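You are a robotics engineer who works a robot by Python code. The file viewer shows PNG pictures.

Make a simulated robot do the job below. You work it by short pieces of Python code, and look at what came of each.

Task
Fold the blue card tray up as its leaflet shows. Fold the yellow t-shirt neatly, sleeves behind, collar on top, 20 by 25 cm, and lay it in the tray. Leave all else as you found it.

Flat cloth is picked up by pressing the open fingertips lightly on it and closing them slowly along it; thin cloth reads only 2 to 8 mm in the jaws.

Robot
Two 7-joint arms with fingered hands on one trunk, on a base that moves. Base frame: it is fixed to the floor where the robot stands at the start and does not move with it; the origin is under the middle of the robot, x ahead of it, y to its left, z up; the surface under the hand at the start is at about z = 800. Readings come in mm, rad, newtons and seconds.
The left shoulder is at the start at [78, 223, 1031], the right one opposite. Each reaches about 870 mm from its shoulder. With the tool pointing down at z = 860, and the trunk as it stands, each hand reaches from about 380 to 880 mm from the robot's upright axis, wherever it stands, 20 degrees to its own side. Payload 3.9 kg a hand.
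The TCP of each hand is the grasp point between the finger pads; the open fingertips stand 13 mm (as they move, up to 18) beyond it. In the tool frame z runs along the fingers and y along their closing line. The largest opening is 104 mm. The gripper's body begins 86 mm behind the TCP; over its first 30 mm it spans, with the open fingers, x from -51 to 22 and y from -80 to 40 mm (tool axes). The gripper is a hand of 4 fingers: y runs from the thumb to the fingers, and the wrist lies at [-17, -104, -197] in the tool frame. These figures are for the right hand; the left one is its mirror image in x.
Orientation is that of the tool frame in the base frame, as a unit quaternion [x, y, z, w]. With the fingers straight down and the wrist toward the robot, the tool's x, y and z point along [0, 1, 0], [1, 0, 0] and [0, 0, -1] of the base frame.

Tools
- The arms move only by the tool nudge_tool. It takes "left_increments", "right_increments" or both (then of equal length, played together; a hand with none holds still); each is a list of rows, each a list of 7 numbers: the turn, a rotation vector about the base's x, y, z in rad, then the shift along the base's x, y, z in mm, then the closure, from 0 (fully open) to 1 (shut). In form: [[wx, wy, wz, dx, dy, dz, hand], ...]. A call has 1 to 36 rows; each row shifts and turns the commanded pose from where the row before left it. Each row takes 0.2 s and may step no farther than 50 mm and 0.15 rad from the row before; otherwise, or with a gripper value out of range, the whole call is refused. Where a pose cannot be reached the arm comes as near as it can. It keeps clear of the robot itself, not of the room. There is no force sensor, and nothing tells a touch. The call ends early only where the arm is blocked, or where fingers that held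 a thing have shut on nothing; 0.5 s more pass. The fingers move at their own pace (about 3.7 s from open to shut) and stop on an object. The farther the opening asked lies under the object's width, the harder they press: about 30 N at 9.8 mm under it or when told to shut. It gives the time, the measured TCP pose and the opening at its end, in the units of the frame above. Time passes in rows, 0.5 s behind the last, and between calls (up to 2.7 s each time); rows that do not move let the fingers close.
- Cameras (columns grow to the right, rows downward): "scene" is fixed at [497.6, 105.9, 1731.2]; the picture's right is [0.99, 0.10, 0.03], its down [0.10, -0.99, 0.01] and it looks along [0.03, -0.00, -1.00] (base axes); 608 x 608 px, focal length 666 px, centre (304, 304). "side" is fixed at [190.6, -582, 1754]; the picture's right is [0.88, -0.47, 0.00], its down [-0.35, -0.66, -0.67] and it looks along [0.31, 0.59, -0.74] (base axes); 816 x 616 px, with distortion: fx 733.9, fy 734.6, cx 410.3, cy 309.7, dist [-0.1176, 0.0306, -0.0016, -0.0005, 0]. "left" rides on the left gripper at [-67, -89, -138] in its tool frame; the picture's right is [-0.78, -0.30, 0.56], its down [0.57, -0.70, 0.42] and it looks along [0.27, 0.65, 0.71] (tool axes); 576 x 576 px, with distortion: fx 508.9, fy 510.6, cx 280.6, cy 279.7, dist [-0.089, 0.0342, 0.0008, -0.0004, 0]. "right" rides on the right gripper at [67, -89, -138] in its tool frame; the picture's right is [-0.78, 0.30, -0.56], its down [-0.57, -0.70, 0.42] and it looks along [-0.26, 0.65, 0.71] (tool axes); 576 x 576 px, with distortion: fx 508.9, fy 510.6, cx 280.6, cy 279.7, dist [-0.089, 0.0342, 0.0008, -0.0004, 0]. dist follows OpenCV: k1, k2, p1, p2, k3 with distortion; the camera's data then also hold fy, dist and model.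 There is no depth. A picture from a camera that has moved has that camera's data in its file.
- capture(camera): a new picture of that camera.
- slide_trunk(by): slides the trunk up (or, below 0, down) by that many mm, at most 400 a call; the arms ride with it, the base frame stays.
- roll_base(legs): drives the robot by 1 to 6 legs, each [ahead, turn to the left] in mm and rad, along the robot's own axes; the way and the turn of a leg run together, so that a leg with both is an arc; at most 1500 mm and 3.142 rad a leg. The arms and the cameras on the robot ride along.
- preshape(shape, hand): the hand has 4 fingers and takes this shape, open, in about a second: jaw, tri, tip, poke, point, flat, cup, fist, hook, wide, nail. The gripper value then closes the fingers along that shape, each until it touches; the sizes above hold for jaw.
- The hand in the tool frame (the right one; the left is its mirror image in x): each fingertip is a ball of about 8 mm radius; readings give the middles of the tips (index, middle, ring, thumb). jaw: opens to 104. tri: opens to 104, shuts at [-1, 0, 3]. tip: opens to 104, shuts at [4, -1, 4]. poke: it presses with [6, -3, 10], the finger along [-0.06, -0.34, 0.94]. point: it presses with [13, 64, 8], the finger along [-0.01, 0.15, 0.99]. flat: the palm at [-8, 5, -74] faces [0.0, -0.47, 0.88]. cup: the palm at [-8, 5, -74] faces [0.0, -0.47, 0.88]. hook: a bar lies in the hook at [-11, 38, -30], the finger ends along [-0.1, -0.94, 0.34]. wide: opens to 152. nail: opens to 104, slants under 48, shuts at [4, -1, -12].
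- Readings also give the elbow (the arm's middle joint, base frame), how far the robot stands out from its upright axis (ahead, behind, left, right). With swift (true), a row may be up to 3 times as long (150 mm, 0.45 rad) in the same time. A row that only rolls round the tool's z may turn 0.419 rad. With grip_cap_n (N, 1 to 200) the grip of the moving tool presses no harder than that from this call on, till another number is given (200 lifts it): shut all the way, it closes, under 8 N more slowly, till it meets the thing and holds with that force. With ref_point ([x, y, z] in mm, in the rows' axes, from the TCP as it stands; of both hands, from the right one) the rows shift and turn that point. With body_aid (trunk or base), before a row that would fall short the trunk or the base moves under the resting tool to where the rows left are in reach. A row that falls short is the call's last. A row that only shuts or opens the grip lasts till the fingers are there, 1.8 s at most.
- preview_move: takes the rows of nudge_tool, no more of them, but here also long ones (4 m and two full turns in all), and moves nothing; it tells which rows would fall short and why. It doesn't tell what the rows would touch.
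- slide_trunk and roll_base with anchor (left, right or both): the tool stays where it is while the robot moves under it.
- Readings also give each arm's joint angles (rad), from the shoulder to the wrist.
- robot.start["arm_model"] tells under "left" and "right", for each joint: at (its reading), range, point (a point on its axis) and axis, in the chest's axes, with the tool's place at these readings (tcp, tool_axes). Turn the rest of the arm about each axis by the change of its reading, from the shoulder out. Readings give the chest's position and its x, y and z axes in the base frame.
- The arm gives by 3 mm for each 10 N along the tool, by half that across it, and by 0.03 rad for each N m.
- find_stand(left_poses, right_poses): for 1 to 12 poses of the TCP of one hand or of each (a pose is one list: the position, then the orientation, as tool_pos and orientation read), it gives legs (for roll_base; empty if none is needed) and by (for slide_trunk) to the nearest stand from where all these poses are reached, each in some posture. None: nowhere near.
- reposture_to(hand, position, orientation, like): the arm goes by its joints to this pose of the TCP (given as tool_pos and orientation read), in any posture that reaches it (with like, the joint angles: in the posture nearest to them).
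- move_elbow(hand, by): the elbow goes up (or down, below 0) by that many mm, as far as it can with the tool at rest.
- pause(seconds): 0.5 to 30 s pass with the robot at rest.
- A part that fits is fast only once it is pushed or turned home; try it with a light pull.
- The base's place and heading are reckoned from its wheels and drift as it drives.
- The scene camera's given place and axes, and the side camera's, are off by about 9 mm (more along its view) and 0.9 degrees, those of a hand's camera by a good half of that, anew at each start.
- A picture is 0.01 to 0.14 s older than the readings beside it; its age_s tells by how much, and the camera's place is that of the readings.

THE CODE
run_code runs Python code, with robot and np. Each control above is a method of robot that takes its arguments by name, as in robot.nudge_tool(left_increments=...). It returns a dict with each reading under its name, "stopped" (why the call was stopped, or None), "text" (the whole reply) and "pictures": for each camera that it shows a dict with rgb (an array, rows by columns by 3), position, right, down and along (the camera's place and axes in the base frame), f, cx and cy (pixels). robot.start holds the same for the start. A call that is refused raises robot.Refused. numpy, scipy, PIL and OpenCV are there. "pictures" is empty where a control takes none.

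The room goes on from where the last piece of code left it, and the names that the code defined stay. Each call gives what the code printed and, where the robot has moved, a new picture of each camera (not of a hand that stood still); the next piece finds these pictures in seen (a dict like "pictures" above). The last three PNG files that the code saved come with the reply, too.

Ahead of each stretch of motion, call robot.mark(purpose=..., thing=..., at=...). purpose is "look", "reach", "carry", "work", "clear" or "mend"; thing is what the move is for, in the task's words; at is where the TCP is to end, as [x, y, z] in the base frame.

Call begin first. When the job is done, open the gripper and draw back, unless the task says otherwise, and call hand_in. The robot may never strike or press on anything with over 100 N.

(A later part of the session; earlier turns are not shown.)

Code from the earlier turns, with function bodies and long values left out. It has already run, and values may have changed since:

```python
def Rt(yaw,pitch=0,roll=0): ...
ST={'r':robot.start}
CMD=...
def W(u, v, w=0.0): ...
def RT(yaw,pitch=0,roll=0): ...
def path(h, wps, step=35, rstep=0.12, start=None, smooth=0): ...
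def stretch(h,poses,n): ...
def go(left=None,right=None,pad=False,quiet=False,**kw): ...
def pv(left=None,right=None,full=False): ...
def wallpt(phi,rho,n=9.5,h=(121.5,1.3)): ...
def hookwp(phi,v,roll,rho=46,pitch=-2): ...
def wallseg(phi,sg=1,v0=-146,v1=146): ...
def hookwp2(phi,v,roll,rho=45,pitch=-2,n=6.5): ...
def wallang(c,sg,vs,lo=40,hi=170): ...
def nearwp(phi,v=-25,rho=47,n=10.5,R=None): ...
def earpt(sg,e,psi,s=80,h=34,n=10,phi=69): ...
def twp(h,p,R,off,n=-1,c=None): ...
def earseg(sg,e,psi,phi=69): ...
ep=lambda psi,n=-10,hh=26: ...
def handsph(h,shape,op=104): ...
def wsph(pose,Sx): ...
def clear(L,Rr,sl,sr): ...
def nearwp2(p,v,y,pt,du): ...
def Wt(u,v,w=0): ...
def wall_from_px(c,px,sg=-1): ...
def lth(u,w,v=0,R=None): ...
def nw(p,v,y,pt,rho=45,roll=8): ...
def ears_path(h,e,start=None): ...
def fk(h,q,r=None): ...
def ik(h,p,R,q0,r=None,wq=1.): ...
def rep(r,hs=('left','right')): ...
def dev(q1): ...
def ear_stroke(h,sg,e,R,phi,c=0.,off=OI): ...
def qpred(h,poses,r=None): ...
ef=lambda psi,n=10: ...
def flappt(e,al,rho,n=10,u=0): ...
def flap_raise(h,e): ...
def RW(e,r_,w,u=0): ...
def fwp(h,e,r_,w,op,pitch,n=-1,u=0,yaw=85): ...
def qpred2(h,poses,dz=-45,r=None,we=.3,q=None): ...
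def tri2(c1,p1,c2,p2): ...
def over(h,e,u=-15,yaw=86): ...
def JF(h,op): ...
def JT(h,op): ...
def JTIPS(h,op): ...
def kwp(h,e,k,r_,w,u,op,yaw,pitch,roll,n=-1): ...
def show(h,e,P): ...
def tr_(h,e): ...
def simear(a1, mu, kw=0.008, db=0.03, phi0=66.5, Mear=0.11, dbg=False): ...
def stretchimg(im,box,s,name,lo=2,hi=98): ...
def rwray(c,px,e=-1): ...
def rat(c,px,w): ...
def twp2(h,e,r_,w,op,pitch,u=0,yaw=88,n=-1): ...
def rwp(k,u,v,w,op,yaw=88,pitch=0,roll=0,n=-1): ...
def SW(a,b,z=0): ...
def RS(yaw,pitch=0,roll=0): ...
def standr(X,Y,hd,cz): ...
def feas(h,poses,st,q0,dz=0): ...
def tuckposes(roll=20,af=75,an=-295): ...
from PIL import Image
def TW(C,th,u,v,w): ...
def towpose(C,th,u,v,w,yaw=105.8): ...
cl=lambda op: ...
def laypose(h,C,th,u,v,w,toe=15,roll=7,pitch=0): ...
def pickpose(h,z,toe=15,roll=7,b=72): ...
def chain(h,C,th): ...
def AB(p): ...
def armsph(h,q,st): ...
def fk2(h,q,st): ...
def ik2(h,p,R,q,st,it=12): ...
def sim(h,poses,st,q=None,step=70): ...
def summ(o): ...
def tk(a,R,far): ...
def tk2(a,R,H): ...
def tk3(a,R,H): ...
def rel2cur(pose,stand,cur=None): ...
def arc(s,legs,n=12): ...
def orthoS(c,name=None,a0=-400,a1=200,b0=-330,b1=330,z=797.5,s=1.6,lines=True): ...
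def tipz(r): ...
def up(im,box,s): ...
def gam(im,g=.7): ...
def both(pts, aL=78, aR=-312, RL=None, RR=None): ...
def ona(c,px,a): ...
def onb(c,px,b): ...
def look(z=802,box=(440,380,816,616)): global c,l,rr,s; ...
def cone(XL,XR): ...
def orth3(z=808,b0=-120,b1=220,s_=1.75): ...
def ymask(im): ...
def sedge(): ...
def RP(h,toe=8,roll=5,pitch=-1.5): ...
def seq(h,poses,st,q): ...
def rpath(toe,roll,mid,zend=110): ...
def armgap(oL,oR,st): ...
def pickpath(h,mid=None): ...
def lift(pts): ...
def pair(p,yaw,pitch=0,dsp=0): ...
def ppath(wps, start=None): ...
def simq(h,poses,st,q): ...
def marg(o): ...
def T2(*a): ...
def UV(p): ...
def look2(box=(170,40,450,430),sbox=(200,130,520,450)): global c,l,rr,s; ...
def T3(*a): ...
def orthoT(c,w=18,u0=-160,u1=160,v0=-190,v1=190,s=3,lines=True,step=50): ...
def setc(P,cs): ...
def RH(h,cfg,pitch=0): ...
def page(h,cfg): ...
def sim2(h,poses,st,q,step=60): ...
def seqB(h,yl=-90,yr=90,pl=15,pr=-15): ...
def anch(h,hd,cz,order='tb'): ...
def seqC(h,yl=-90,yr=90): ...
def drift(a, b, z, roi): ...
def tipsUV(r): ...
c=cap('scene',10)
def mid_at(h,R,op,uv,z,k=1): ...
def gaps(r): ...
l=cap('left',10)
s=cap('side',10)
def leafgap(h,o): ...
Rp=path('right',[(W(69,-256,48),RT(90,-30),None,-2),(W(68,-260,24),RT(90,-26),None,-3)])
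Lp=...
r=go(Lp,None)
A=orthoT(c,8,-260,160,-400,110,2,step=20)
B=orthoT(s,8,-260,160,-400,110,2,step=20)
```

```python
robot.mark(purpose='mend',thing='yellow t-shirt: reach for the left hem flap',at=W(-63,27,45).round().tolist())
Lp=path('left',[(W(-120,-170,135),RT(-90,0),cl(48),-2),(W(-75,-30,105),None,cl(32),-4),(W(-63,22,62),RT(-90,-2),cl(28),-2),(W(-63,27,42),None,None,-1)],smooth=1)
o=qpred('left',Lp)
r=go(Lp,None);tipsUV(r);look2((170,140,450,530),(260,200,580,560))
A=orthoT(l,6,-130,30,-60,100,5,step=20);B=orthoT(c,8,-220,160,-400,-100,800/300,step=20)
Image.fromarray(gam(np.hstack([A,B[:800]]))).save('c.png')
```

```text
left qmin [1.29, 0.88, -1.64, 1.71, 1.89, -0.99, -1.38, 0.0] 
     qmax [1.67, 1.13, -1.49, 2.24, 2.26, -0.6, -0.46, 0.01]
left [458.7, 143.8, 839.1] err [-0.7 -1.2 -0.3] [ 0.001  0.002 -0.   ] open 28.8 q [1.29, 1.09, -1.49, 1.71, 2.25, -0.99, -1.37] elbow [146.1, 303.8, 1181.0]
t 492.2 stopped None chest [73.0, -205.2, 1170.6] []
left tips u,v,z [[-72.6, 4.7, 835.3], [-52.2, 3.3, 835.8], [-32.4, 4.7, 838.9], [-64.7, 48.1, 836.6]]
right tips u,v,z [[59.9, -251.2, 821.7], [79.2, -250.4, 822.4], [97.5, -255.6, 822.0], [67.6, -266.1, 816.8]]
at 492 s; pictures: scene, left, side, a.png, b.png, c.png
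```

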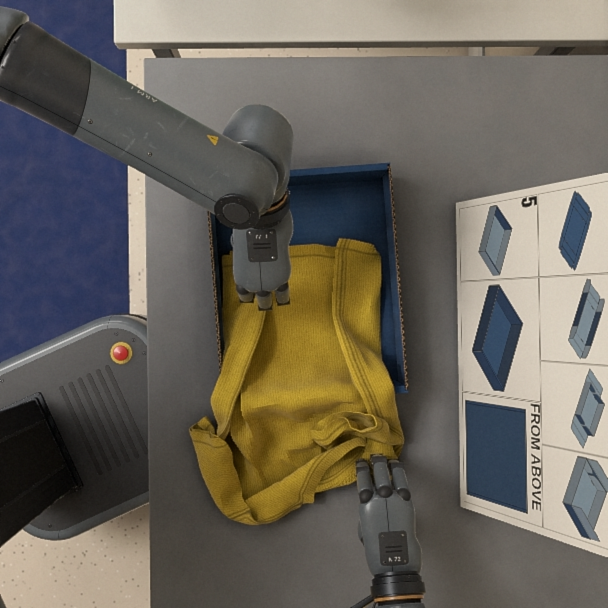

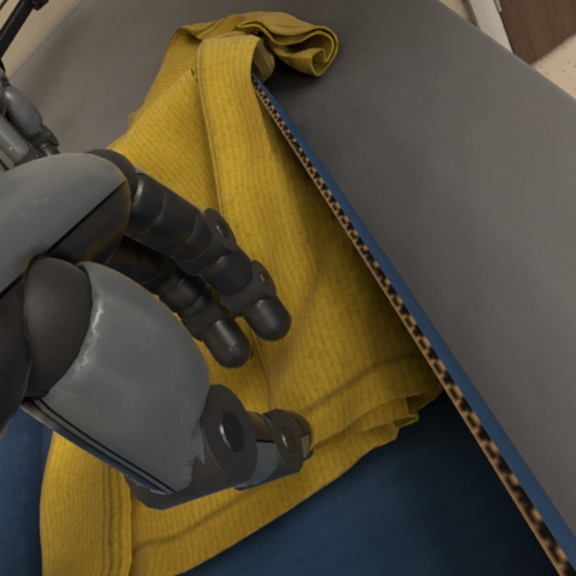

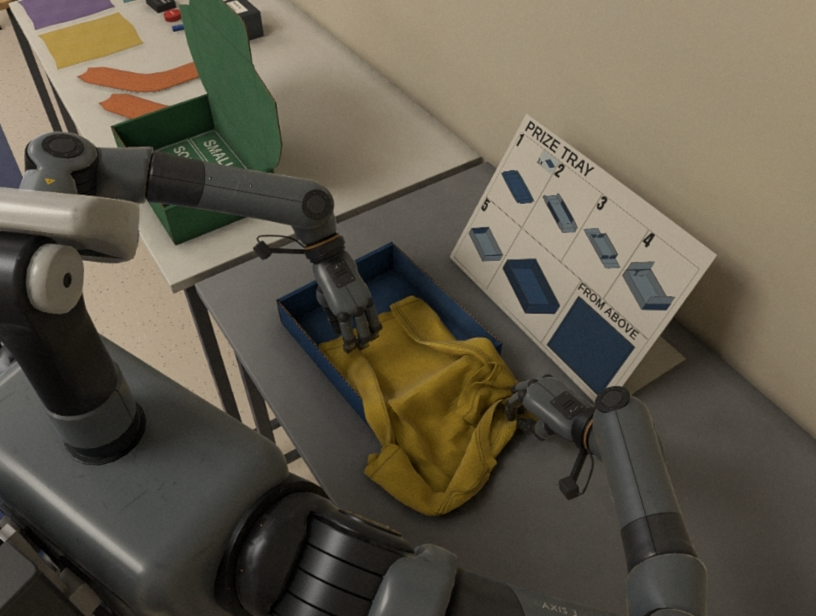

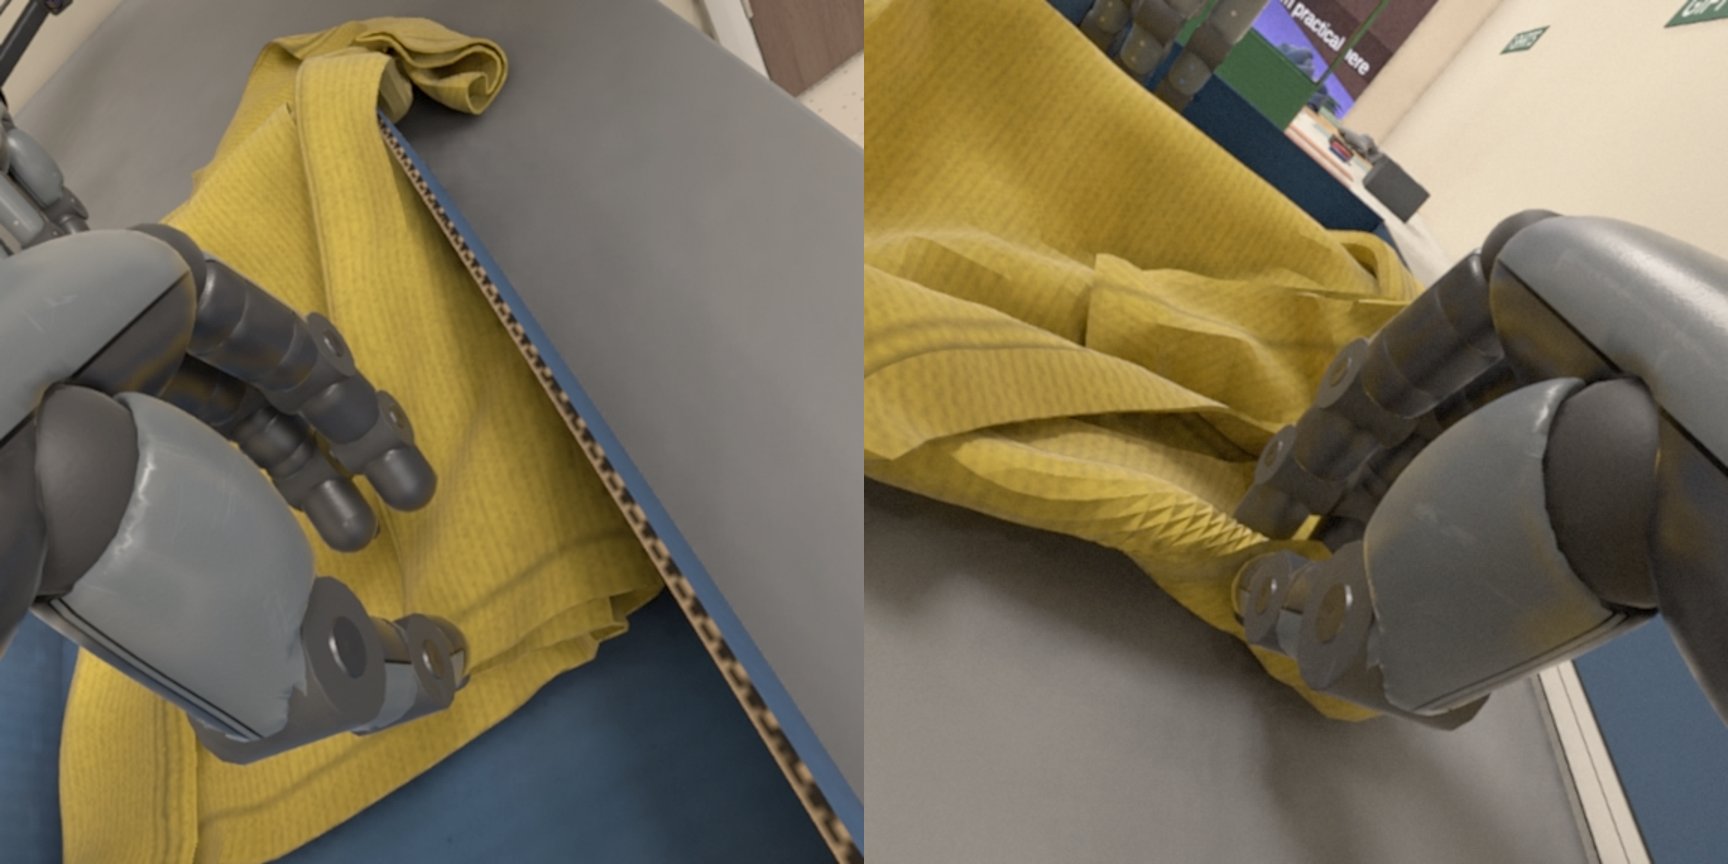

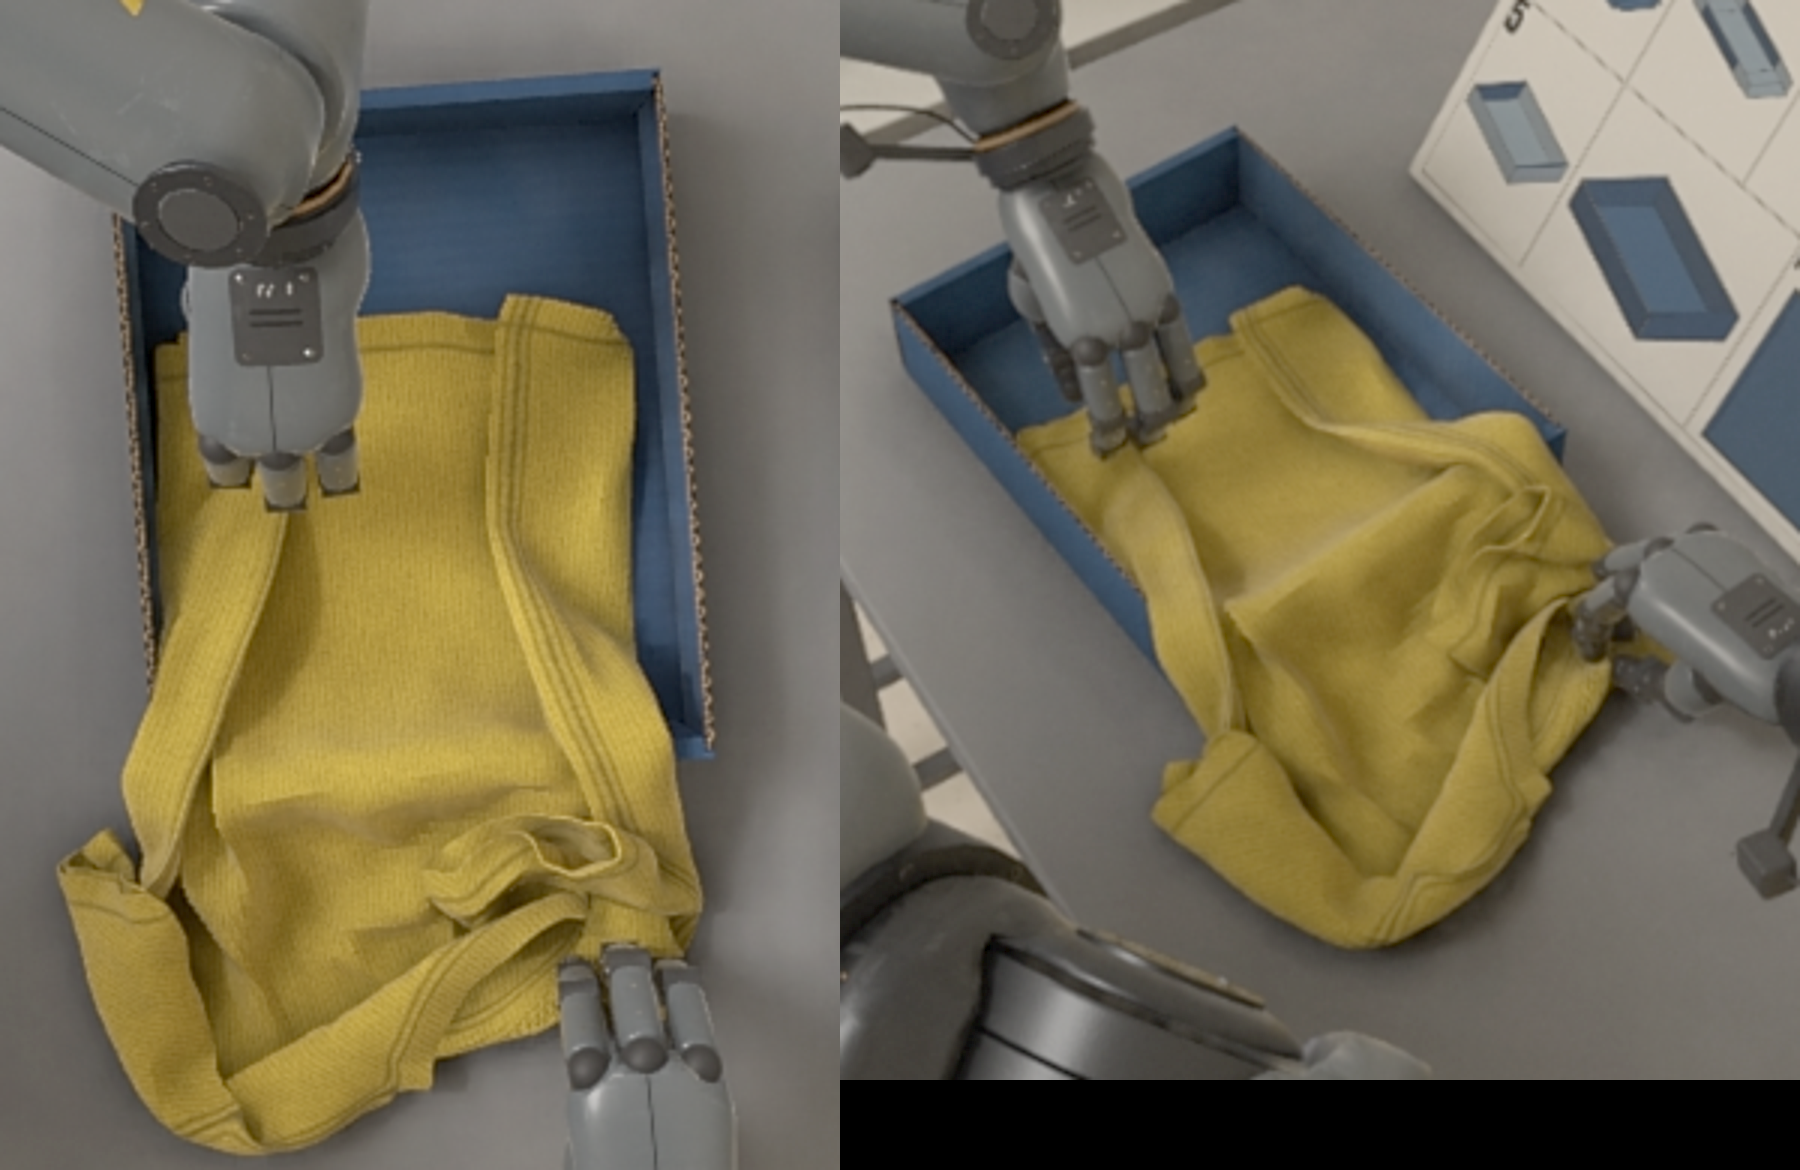

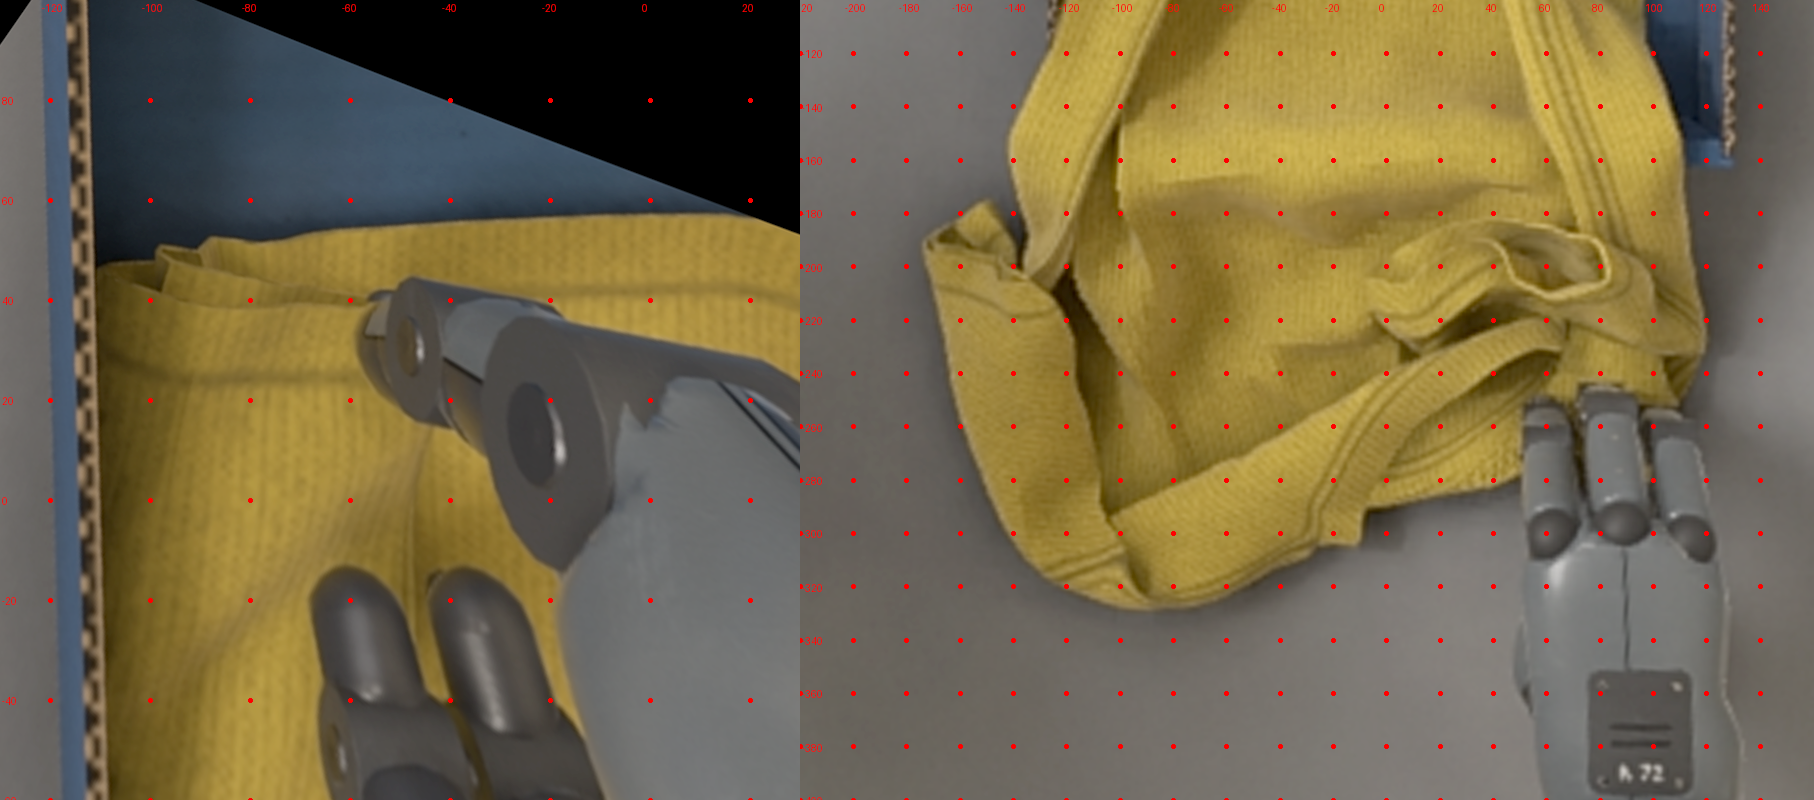

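```python
robot.mark(purpose='mend',thing='yellow t-shirt: pinch the left hem flap',at=W(-64,37,16).round().tolist())
Rl=RT(-90,-6)
Lp=path('left',[(W(-64,25,24),Rl,cl(29),-2),(W(-64,25,15),None,None,-2)])
r=go(Lp,None);tipsUV(r)
e=np.array(r['left_tool_pos'])[2]-CMD['left'][0][2];w0=15+(e-1.8 if e>.8 else -2);print(e,w0)
Lp=path('left',[(W(-64,25,w0),None,None,-1),(W(-64,38,w0+.5),RT(-90,-4),1,-8),(None,None,None,-2)])
r=go(Lp,None);tipsUV(r);gaps(r)
Lp=path('left',[(W(-58,38,36),None,None,-3)])
r=go(Lp,None);gaps(r);look2((170,140,450,530),(260,200,580,560))
A=orthoT(l,6,-130,30,-60,100,5,step=20);B=orthoT(c,8,-130,130,-160,100,800/260,step=20)
Image.fromarray(gam(np.hstack([A,B[:800]]))).save('c.png')
```

```text
left [458.5, 142.5, 815.6] err [-0.1 -0.4  3.2] [ 0.007 -0.007  0.002] open 29.9 q [1.23, 1.05, -1.48, 1.64, 2.31, -0.98, -1.48] elbow [149.0, 301.9, 1163.1]
t 493.4 stopped None chest [72.4, -205.5, 1170.9] []
left tips u,v,z [[-73.3, 2.7, 813.9], [-53.2, 1.6, 813.2], [-32.7, 3.6, 817.1], [-64.2, 47.5, 811.1]]
right tips u,v,z [[59.5, -251.3, 821.9], [78.8, -250.6, 822.6], [97.0, -255.8, 822.3], [67.2, -266.3, 817.0]]
3.2000000000000455 16.400000000000045
left [456.7, 153.7, 815.3] err [-0.2 -2.1  1. ] [ 0.002  0.001 -0.   ] open 5.8 q [1.23, 1.06, -1.49, 1.64, 2.29, -1.0, -1.47] elbow [147.0, 302.9, 1166.0]
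t 496.1 stopped None chest [73.0, -205.3, 1170.8] []
left tips u,v,z [[-72.5, 24.0, 812.6], [-53.7, 25.1, 813.4], [-34.2, 30.1, 814.7], [-64.8, 37.7, 816.6]]
right tips u,v,z [[59.8, -251.3, 821.7], [79.1, -250.5, 822.4], [97.4, -255.7, 822.1], [67.5, -266.2, 816.8]]
left gaps [0.2 1.1] 5.8
right gaps [1.5 4.3] 6.1
left [461.7, 155.7, 834.1] err [-1.2 -0.9  0.7] [ 0.002 -0.001  0.   ] open 2.9 q [1.25, 1.08, -1.47, 1.64, 2.3, -1.03, -1.45] elbow [145.9, 302.9, 1173.0]
t 497.1 stopped None chest [73.0, -205.1, 1170.8] []
left gaps [0.5 0.6] 2.9
right gaps [1.5 4.3] 6.1
at 497 s; pictures: scene, left, side, a.png, b.png, c.png
```

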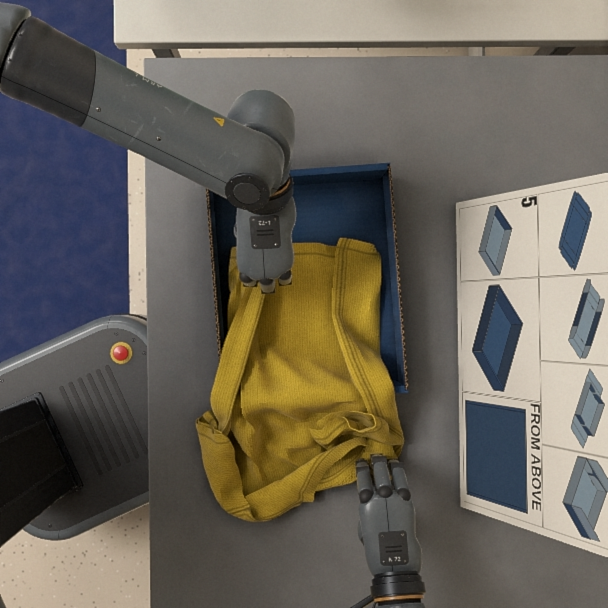

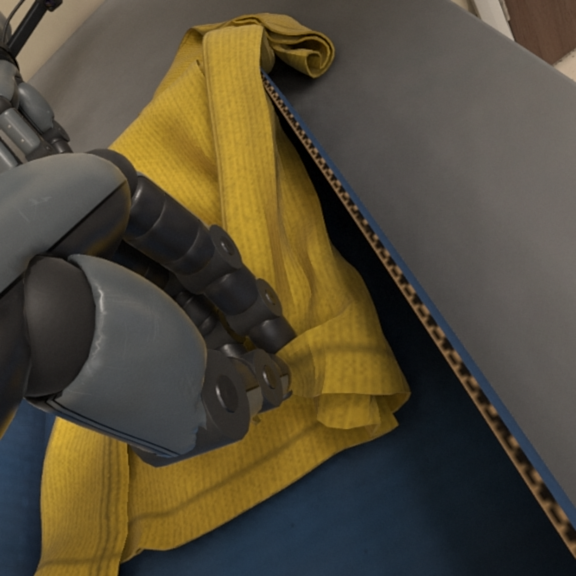

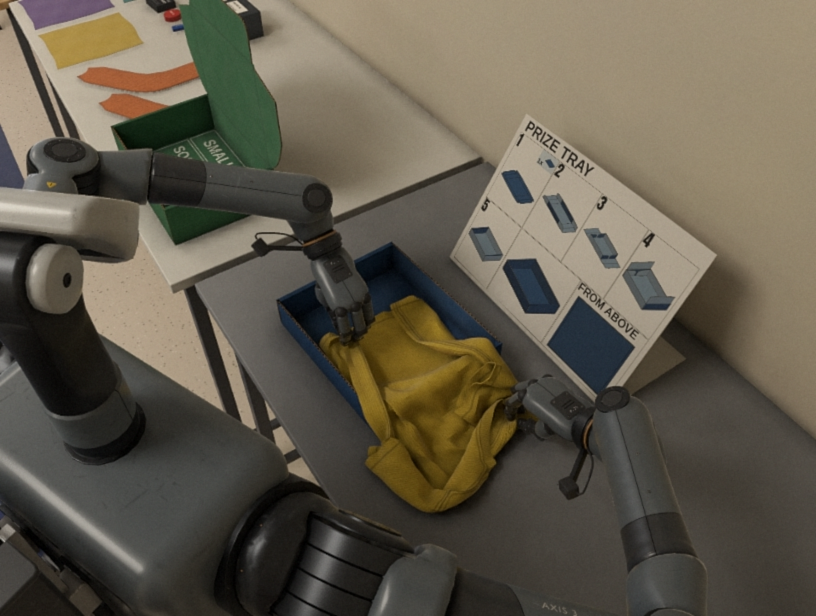

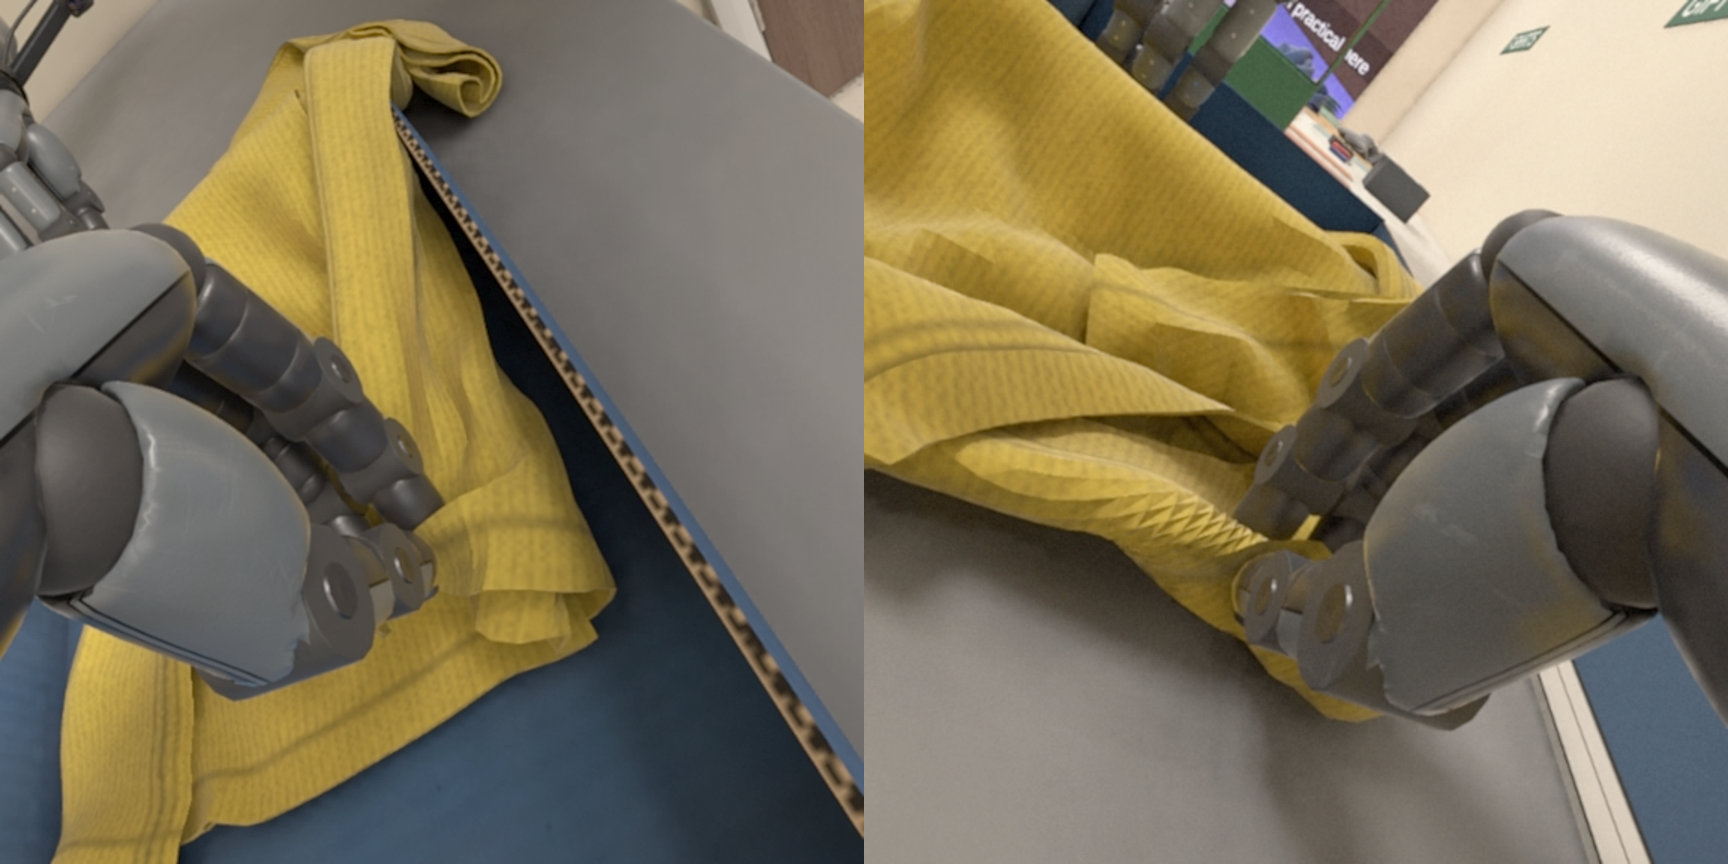

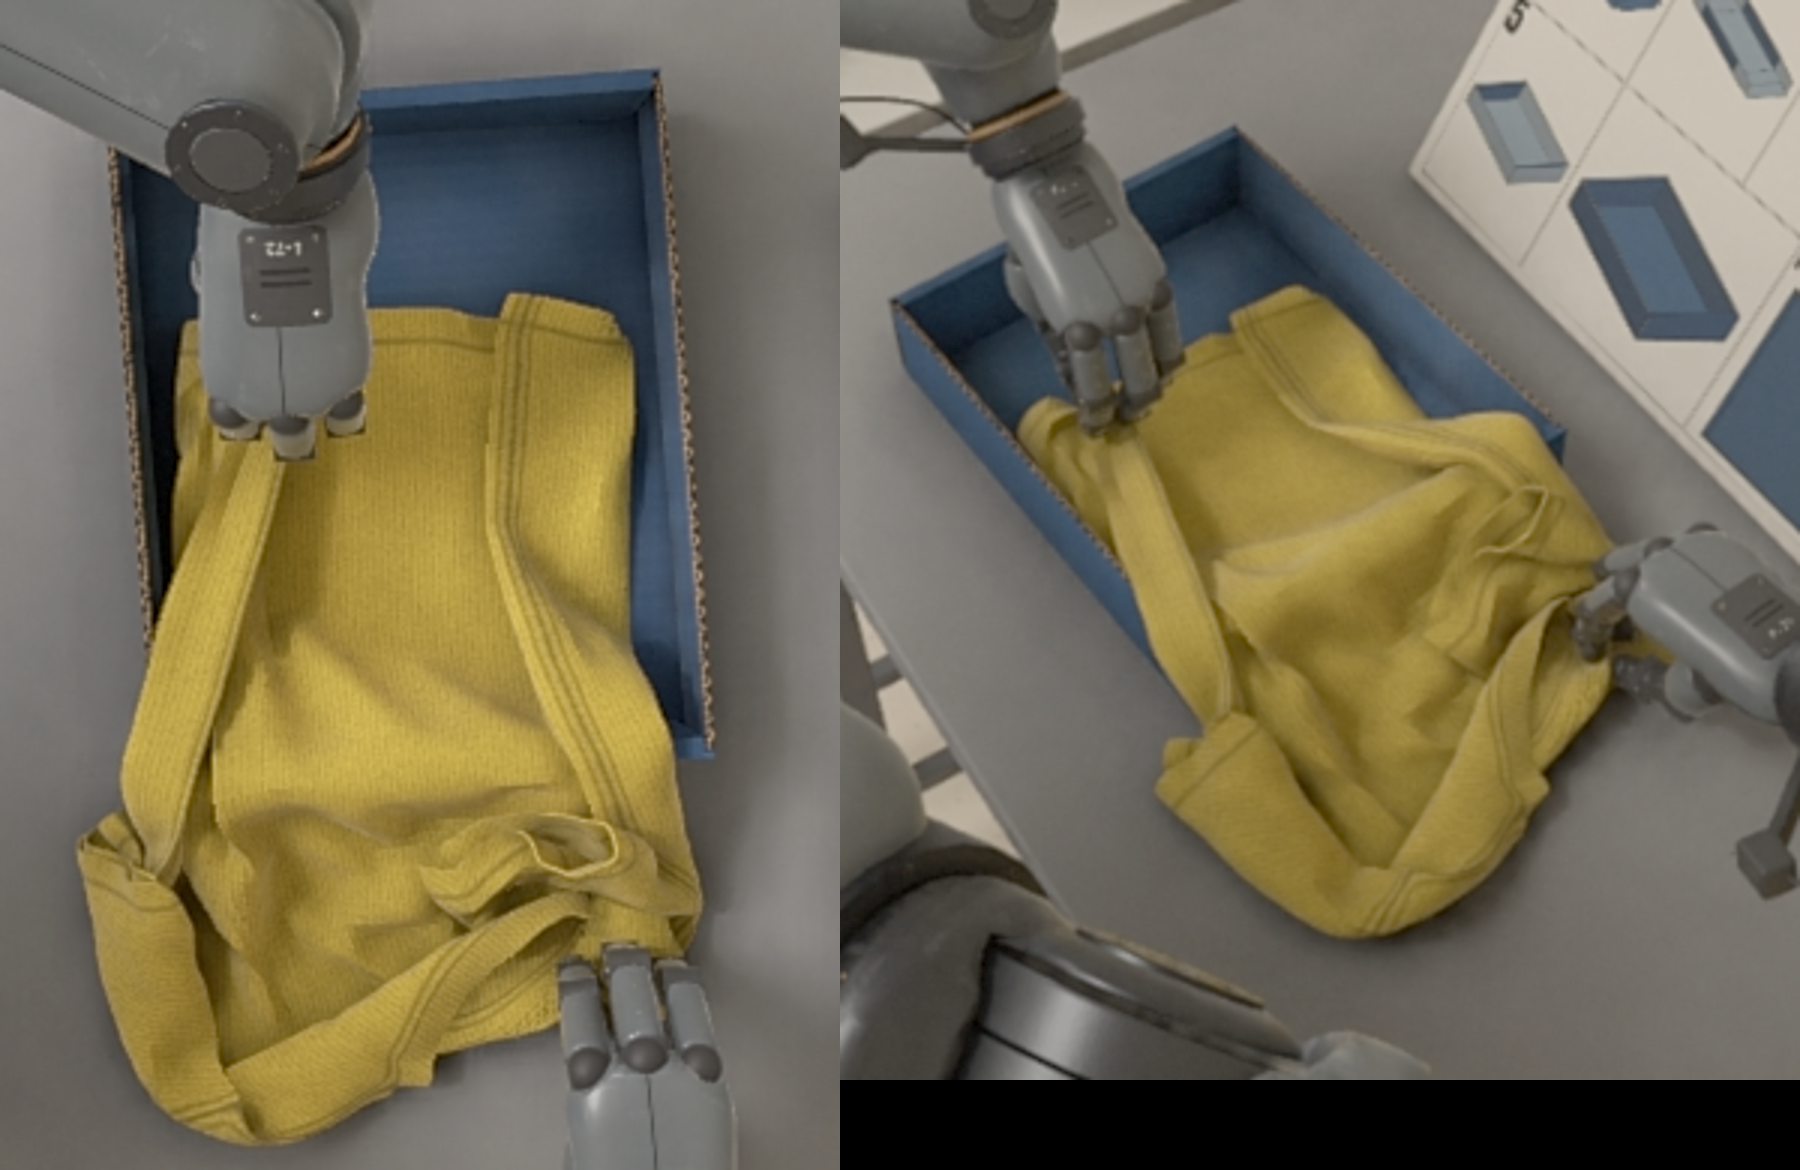

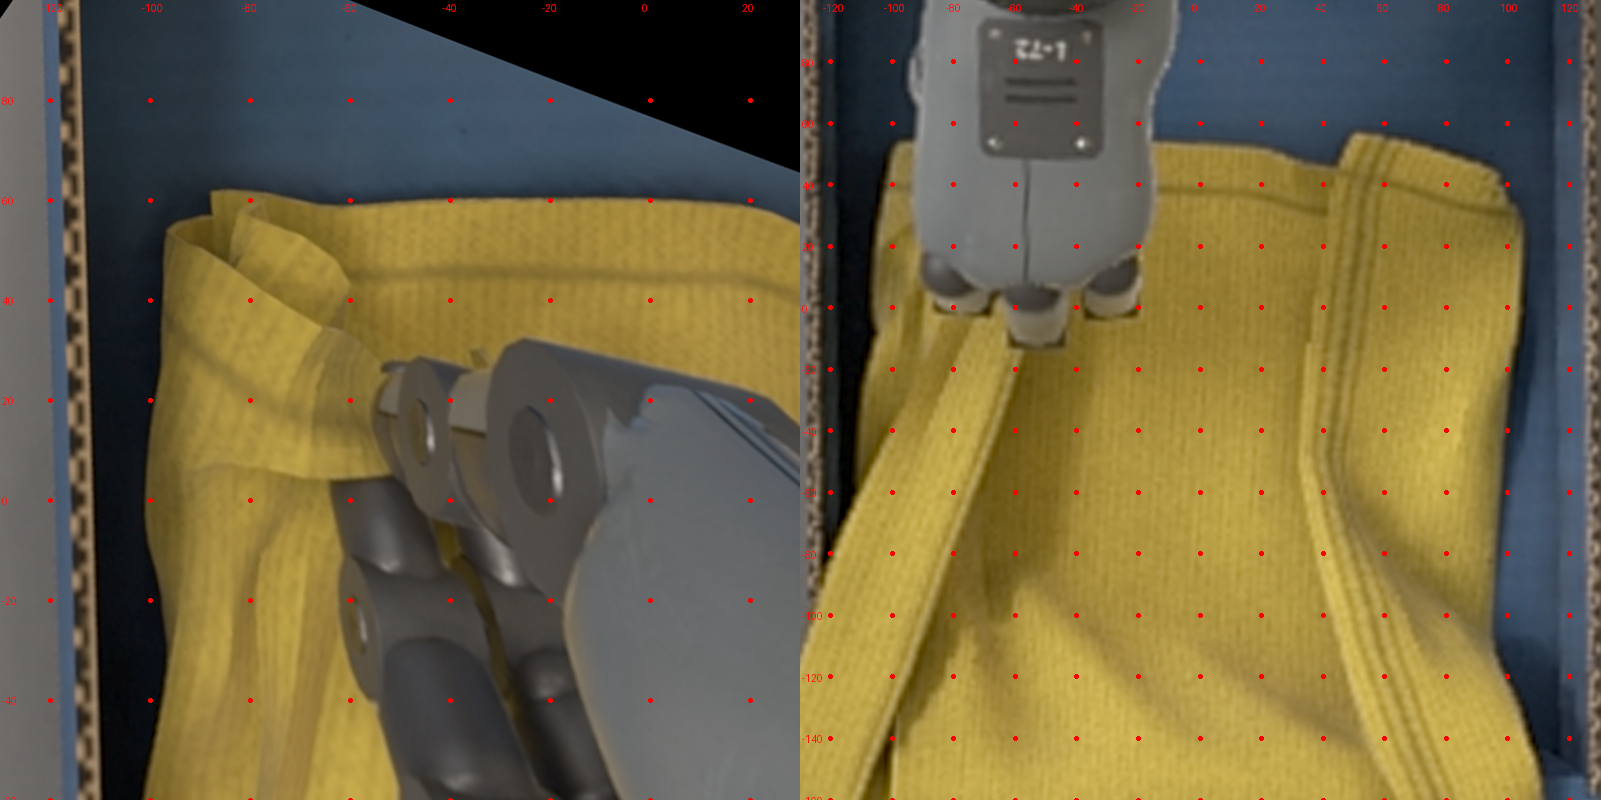

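```python
look2((170,140,450,530),(260,200,580,560))
import inspect
```

```text
at 497 s; pictures: a.png, b.png
```

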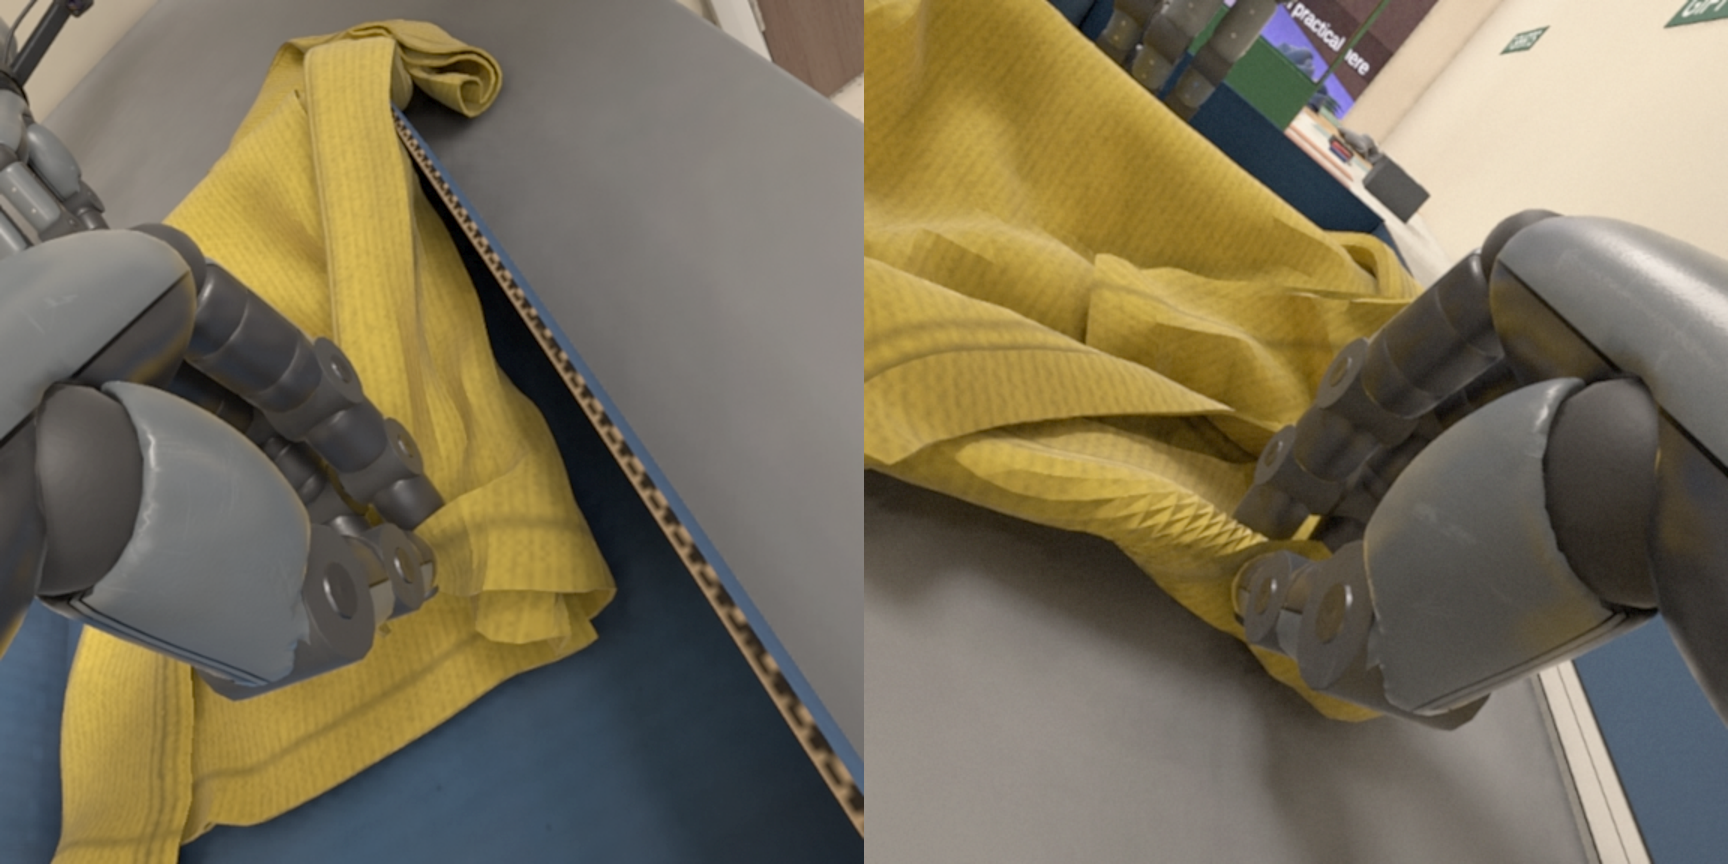

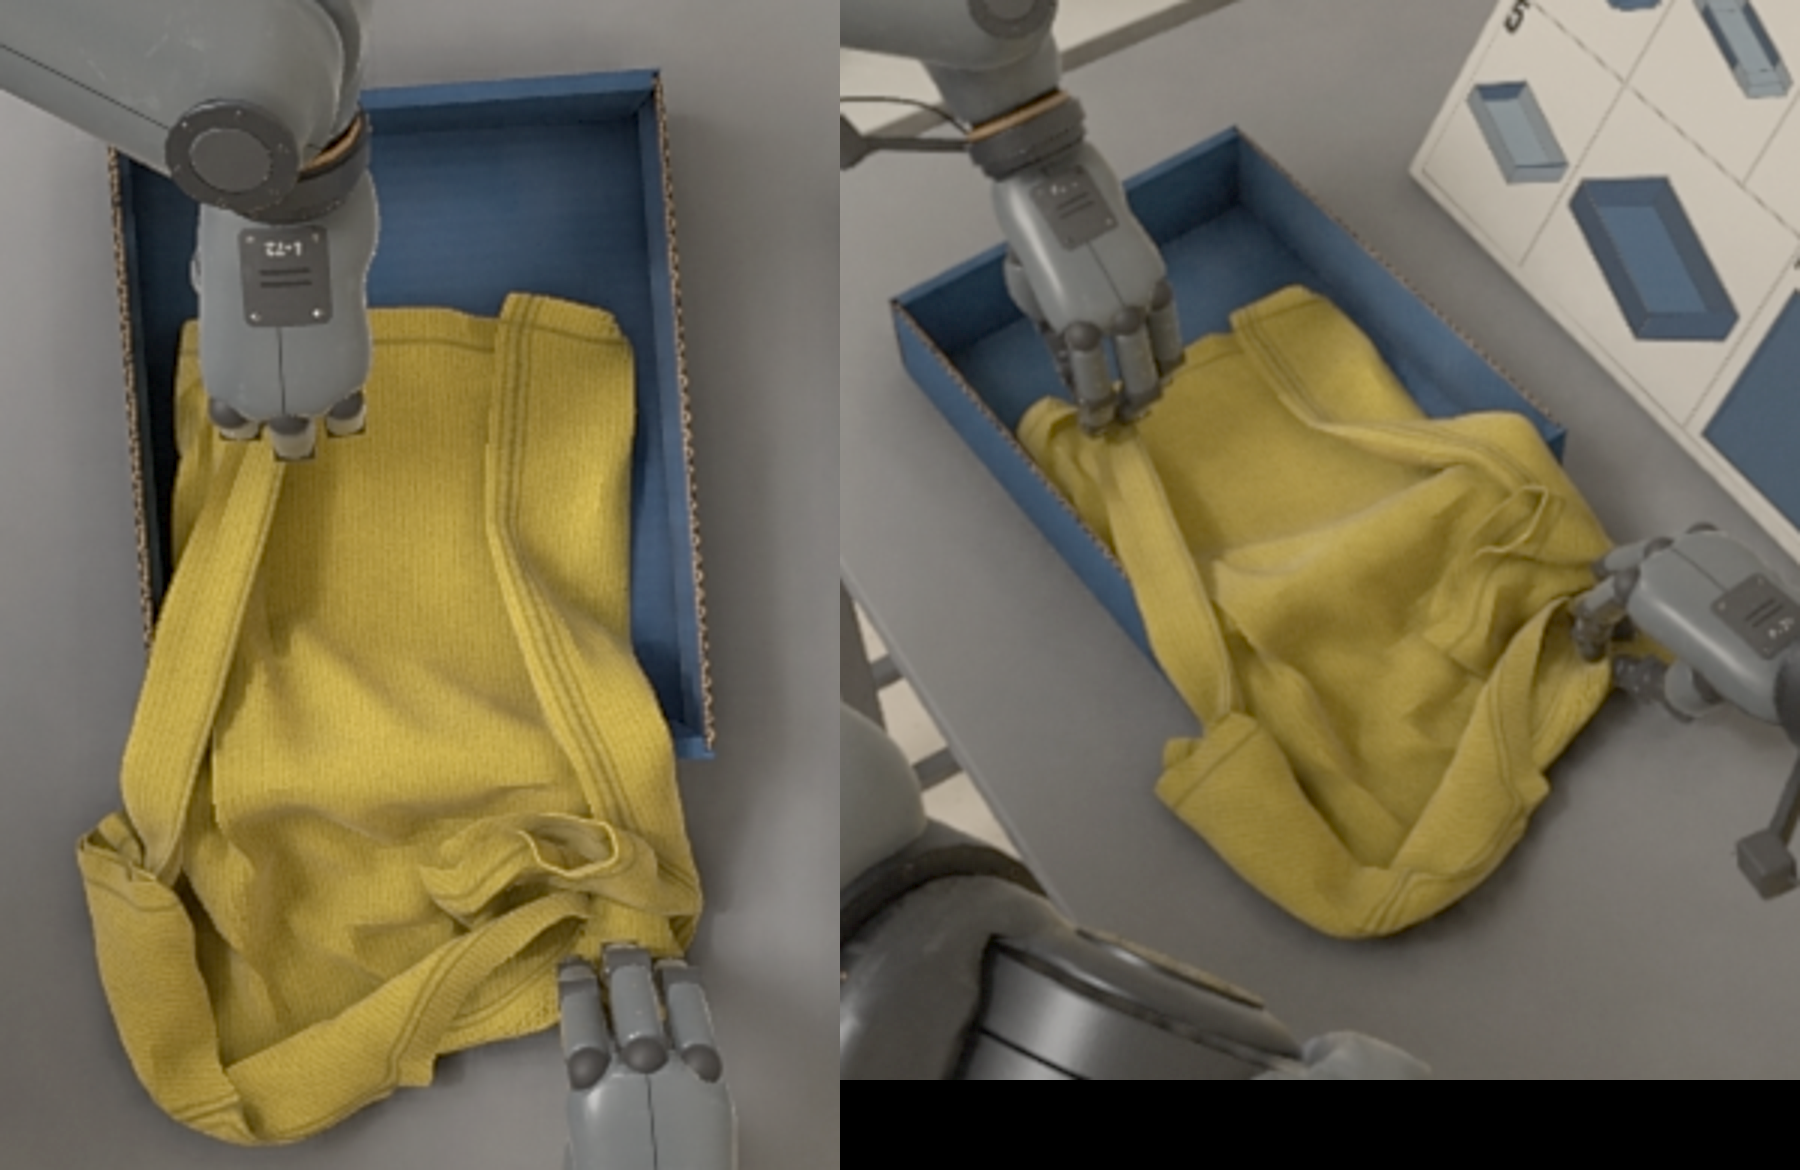

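```python
A=orthoT(c,10,-190,150,-330,150,s=2.5,step=20)
B=orthoT(l,8,-190,150,-330,150,s=2.5,step=20)
Image.fromarray(gam(np.hstack([A,B]))).save('a.png')
Image.fromarray(gam(up(l['rgb'],(200,200,460,470),4))).save('b.png')
r=ST['r'];tipsUV(r);gaps(r);print({h:(UV(CMD[h][0]).round(1),CMD[h][2]) for h in CMD})
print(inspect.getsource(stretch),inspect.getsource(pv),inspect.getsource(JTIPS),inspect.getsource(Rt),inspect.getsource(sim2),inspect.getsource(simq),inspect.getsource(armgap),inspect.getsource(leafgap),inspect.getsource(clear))
```

```text
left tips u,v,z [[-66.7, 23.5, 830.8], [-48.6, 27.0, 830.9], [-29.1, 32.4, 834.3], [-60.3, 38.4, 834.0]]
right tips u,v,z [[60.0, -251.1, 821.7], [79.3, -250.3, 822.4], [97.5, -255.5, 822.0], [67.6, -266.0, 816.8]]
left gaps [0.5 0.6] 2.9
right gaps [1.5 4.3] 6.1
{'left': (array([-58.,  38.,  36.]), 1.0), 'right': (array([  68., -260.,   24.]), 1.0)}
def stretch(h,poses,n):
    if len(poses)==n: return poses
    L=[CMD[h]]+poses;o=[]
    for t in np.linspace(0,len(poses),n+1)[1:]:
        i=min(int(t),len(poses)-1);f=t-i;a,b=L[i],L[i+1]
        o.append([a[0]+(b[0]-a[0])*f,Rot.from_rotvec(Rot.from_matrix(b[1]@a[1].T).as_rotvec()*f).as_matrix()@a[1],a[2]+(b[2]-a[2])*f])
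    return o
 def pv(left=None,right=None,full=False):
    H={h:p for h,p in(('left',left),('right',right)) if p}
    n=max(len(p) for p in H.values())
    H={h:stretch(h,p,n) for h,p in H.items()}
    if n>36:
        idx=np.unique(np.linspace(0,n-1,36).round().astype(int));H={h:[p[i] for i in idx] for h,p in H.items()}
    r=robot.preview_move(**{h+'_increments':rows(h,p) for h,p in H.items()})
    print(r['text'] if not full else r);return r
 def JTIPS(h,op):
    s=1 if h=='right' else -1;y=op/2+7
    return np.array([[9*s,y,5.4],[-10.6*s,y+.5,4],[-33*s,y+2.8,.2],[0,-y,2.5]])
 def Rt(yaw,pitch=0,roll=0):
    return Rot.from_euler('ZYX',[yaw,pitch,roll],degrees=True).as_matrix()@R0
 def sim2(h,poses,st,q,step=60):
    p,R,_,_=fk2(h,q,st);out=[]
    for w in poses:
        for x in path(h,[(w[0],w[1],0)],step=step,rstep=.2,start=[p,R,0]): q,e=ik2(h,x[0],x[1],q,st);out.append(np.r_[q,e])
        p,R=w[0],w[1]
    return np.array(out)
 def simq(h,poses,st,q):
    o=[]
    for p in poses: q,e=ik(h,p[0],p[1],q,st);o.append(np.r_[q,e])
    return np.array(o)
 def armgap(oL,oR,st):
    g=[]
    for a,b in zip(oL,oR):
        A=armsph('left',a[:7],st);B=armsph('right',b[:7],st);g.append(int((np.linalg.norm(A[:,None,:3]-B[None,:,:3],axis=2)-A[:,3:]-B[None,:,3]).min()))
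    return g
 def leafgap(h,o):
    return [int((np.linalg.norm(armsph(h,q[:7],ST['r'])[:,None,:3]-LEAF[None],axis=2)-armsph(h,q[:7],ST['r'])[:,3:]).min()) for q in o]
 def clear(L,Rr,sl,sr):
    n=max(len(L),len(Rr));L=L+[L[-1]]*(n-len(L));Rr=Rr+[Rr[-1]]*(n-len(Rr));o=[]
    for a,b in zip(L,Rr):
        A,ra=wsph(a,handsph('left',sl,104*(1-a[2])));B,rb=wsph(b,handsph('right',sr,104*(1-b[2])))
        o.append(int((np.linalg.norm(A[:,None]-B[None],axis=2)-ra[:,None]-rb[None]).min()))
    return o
at 497 s; pictures: a.png, b.png
```

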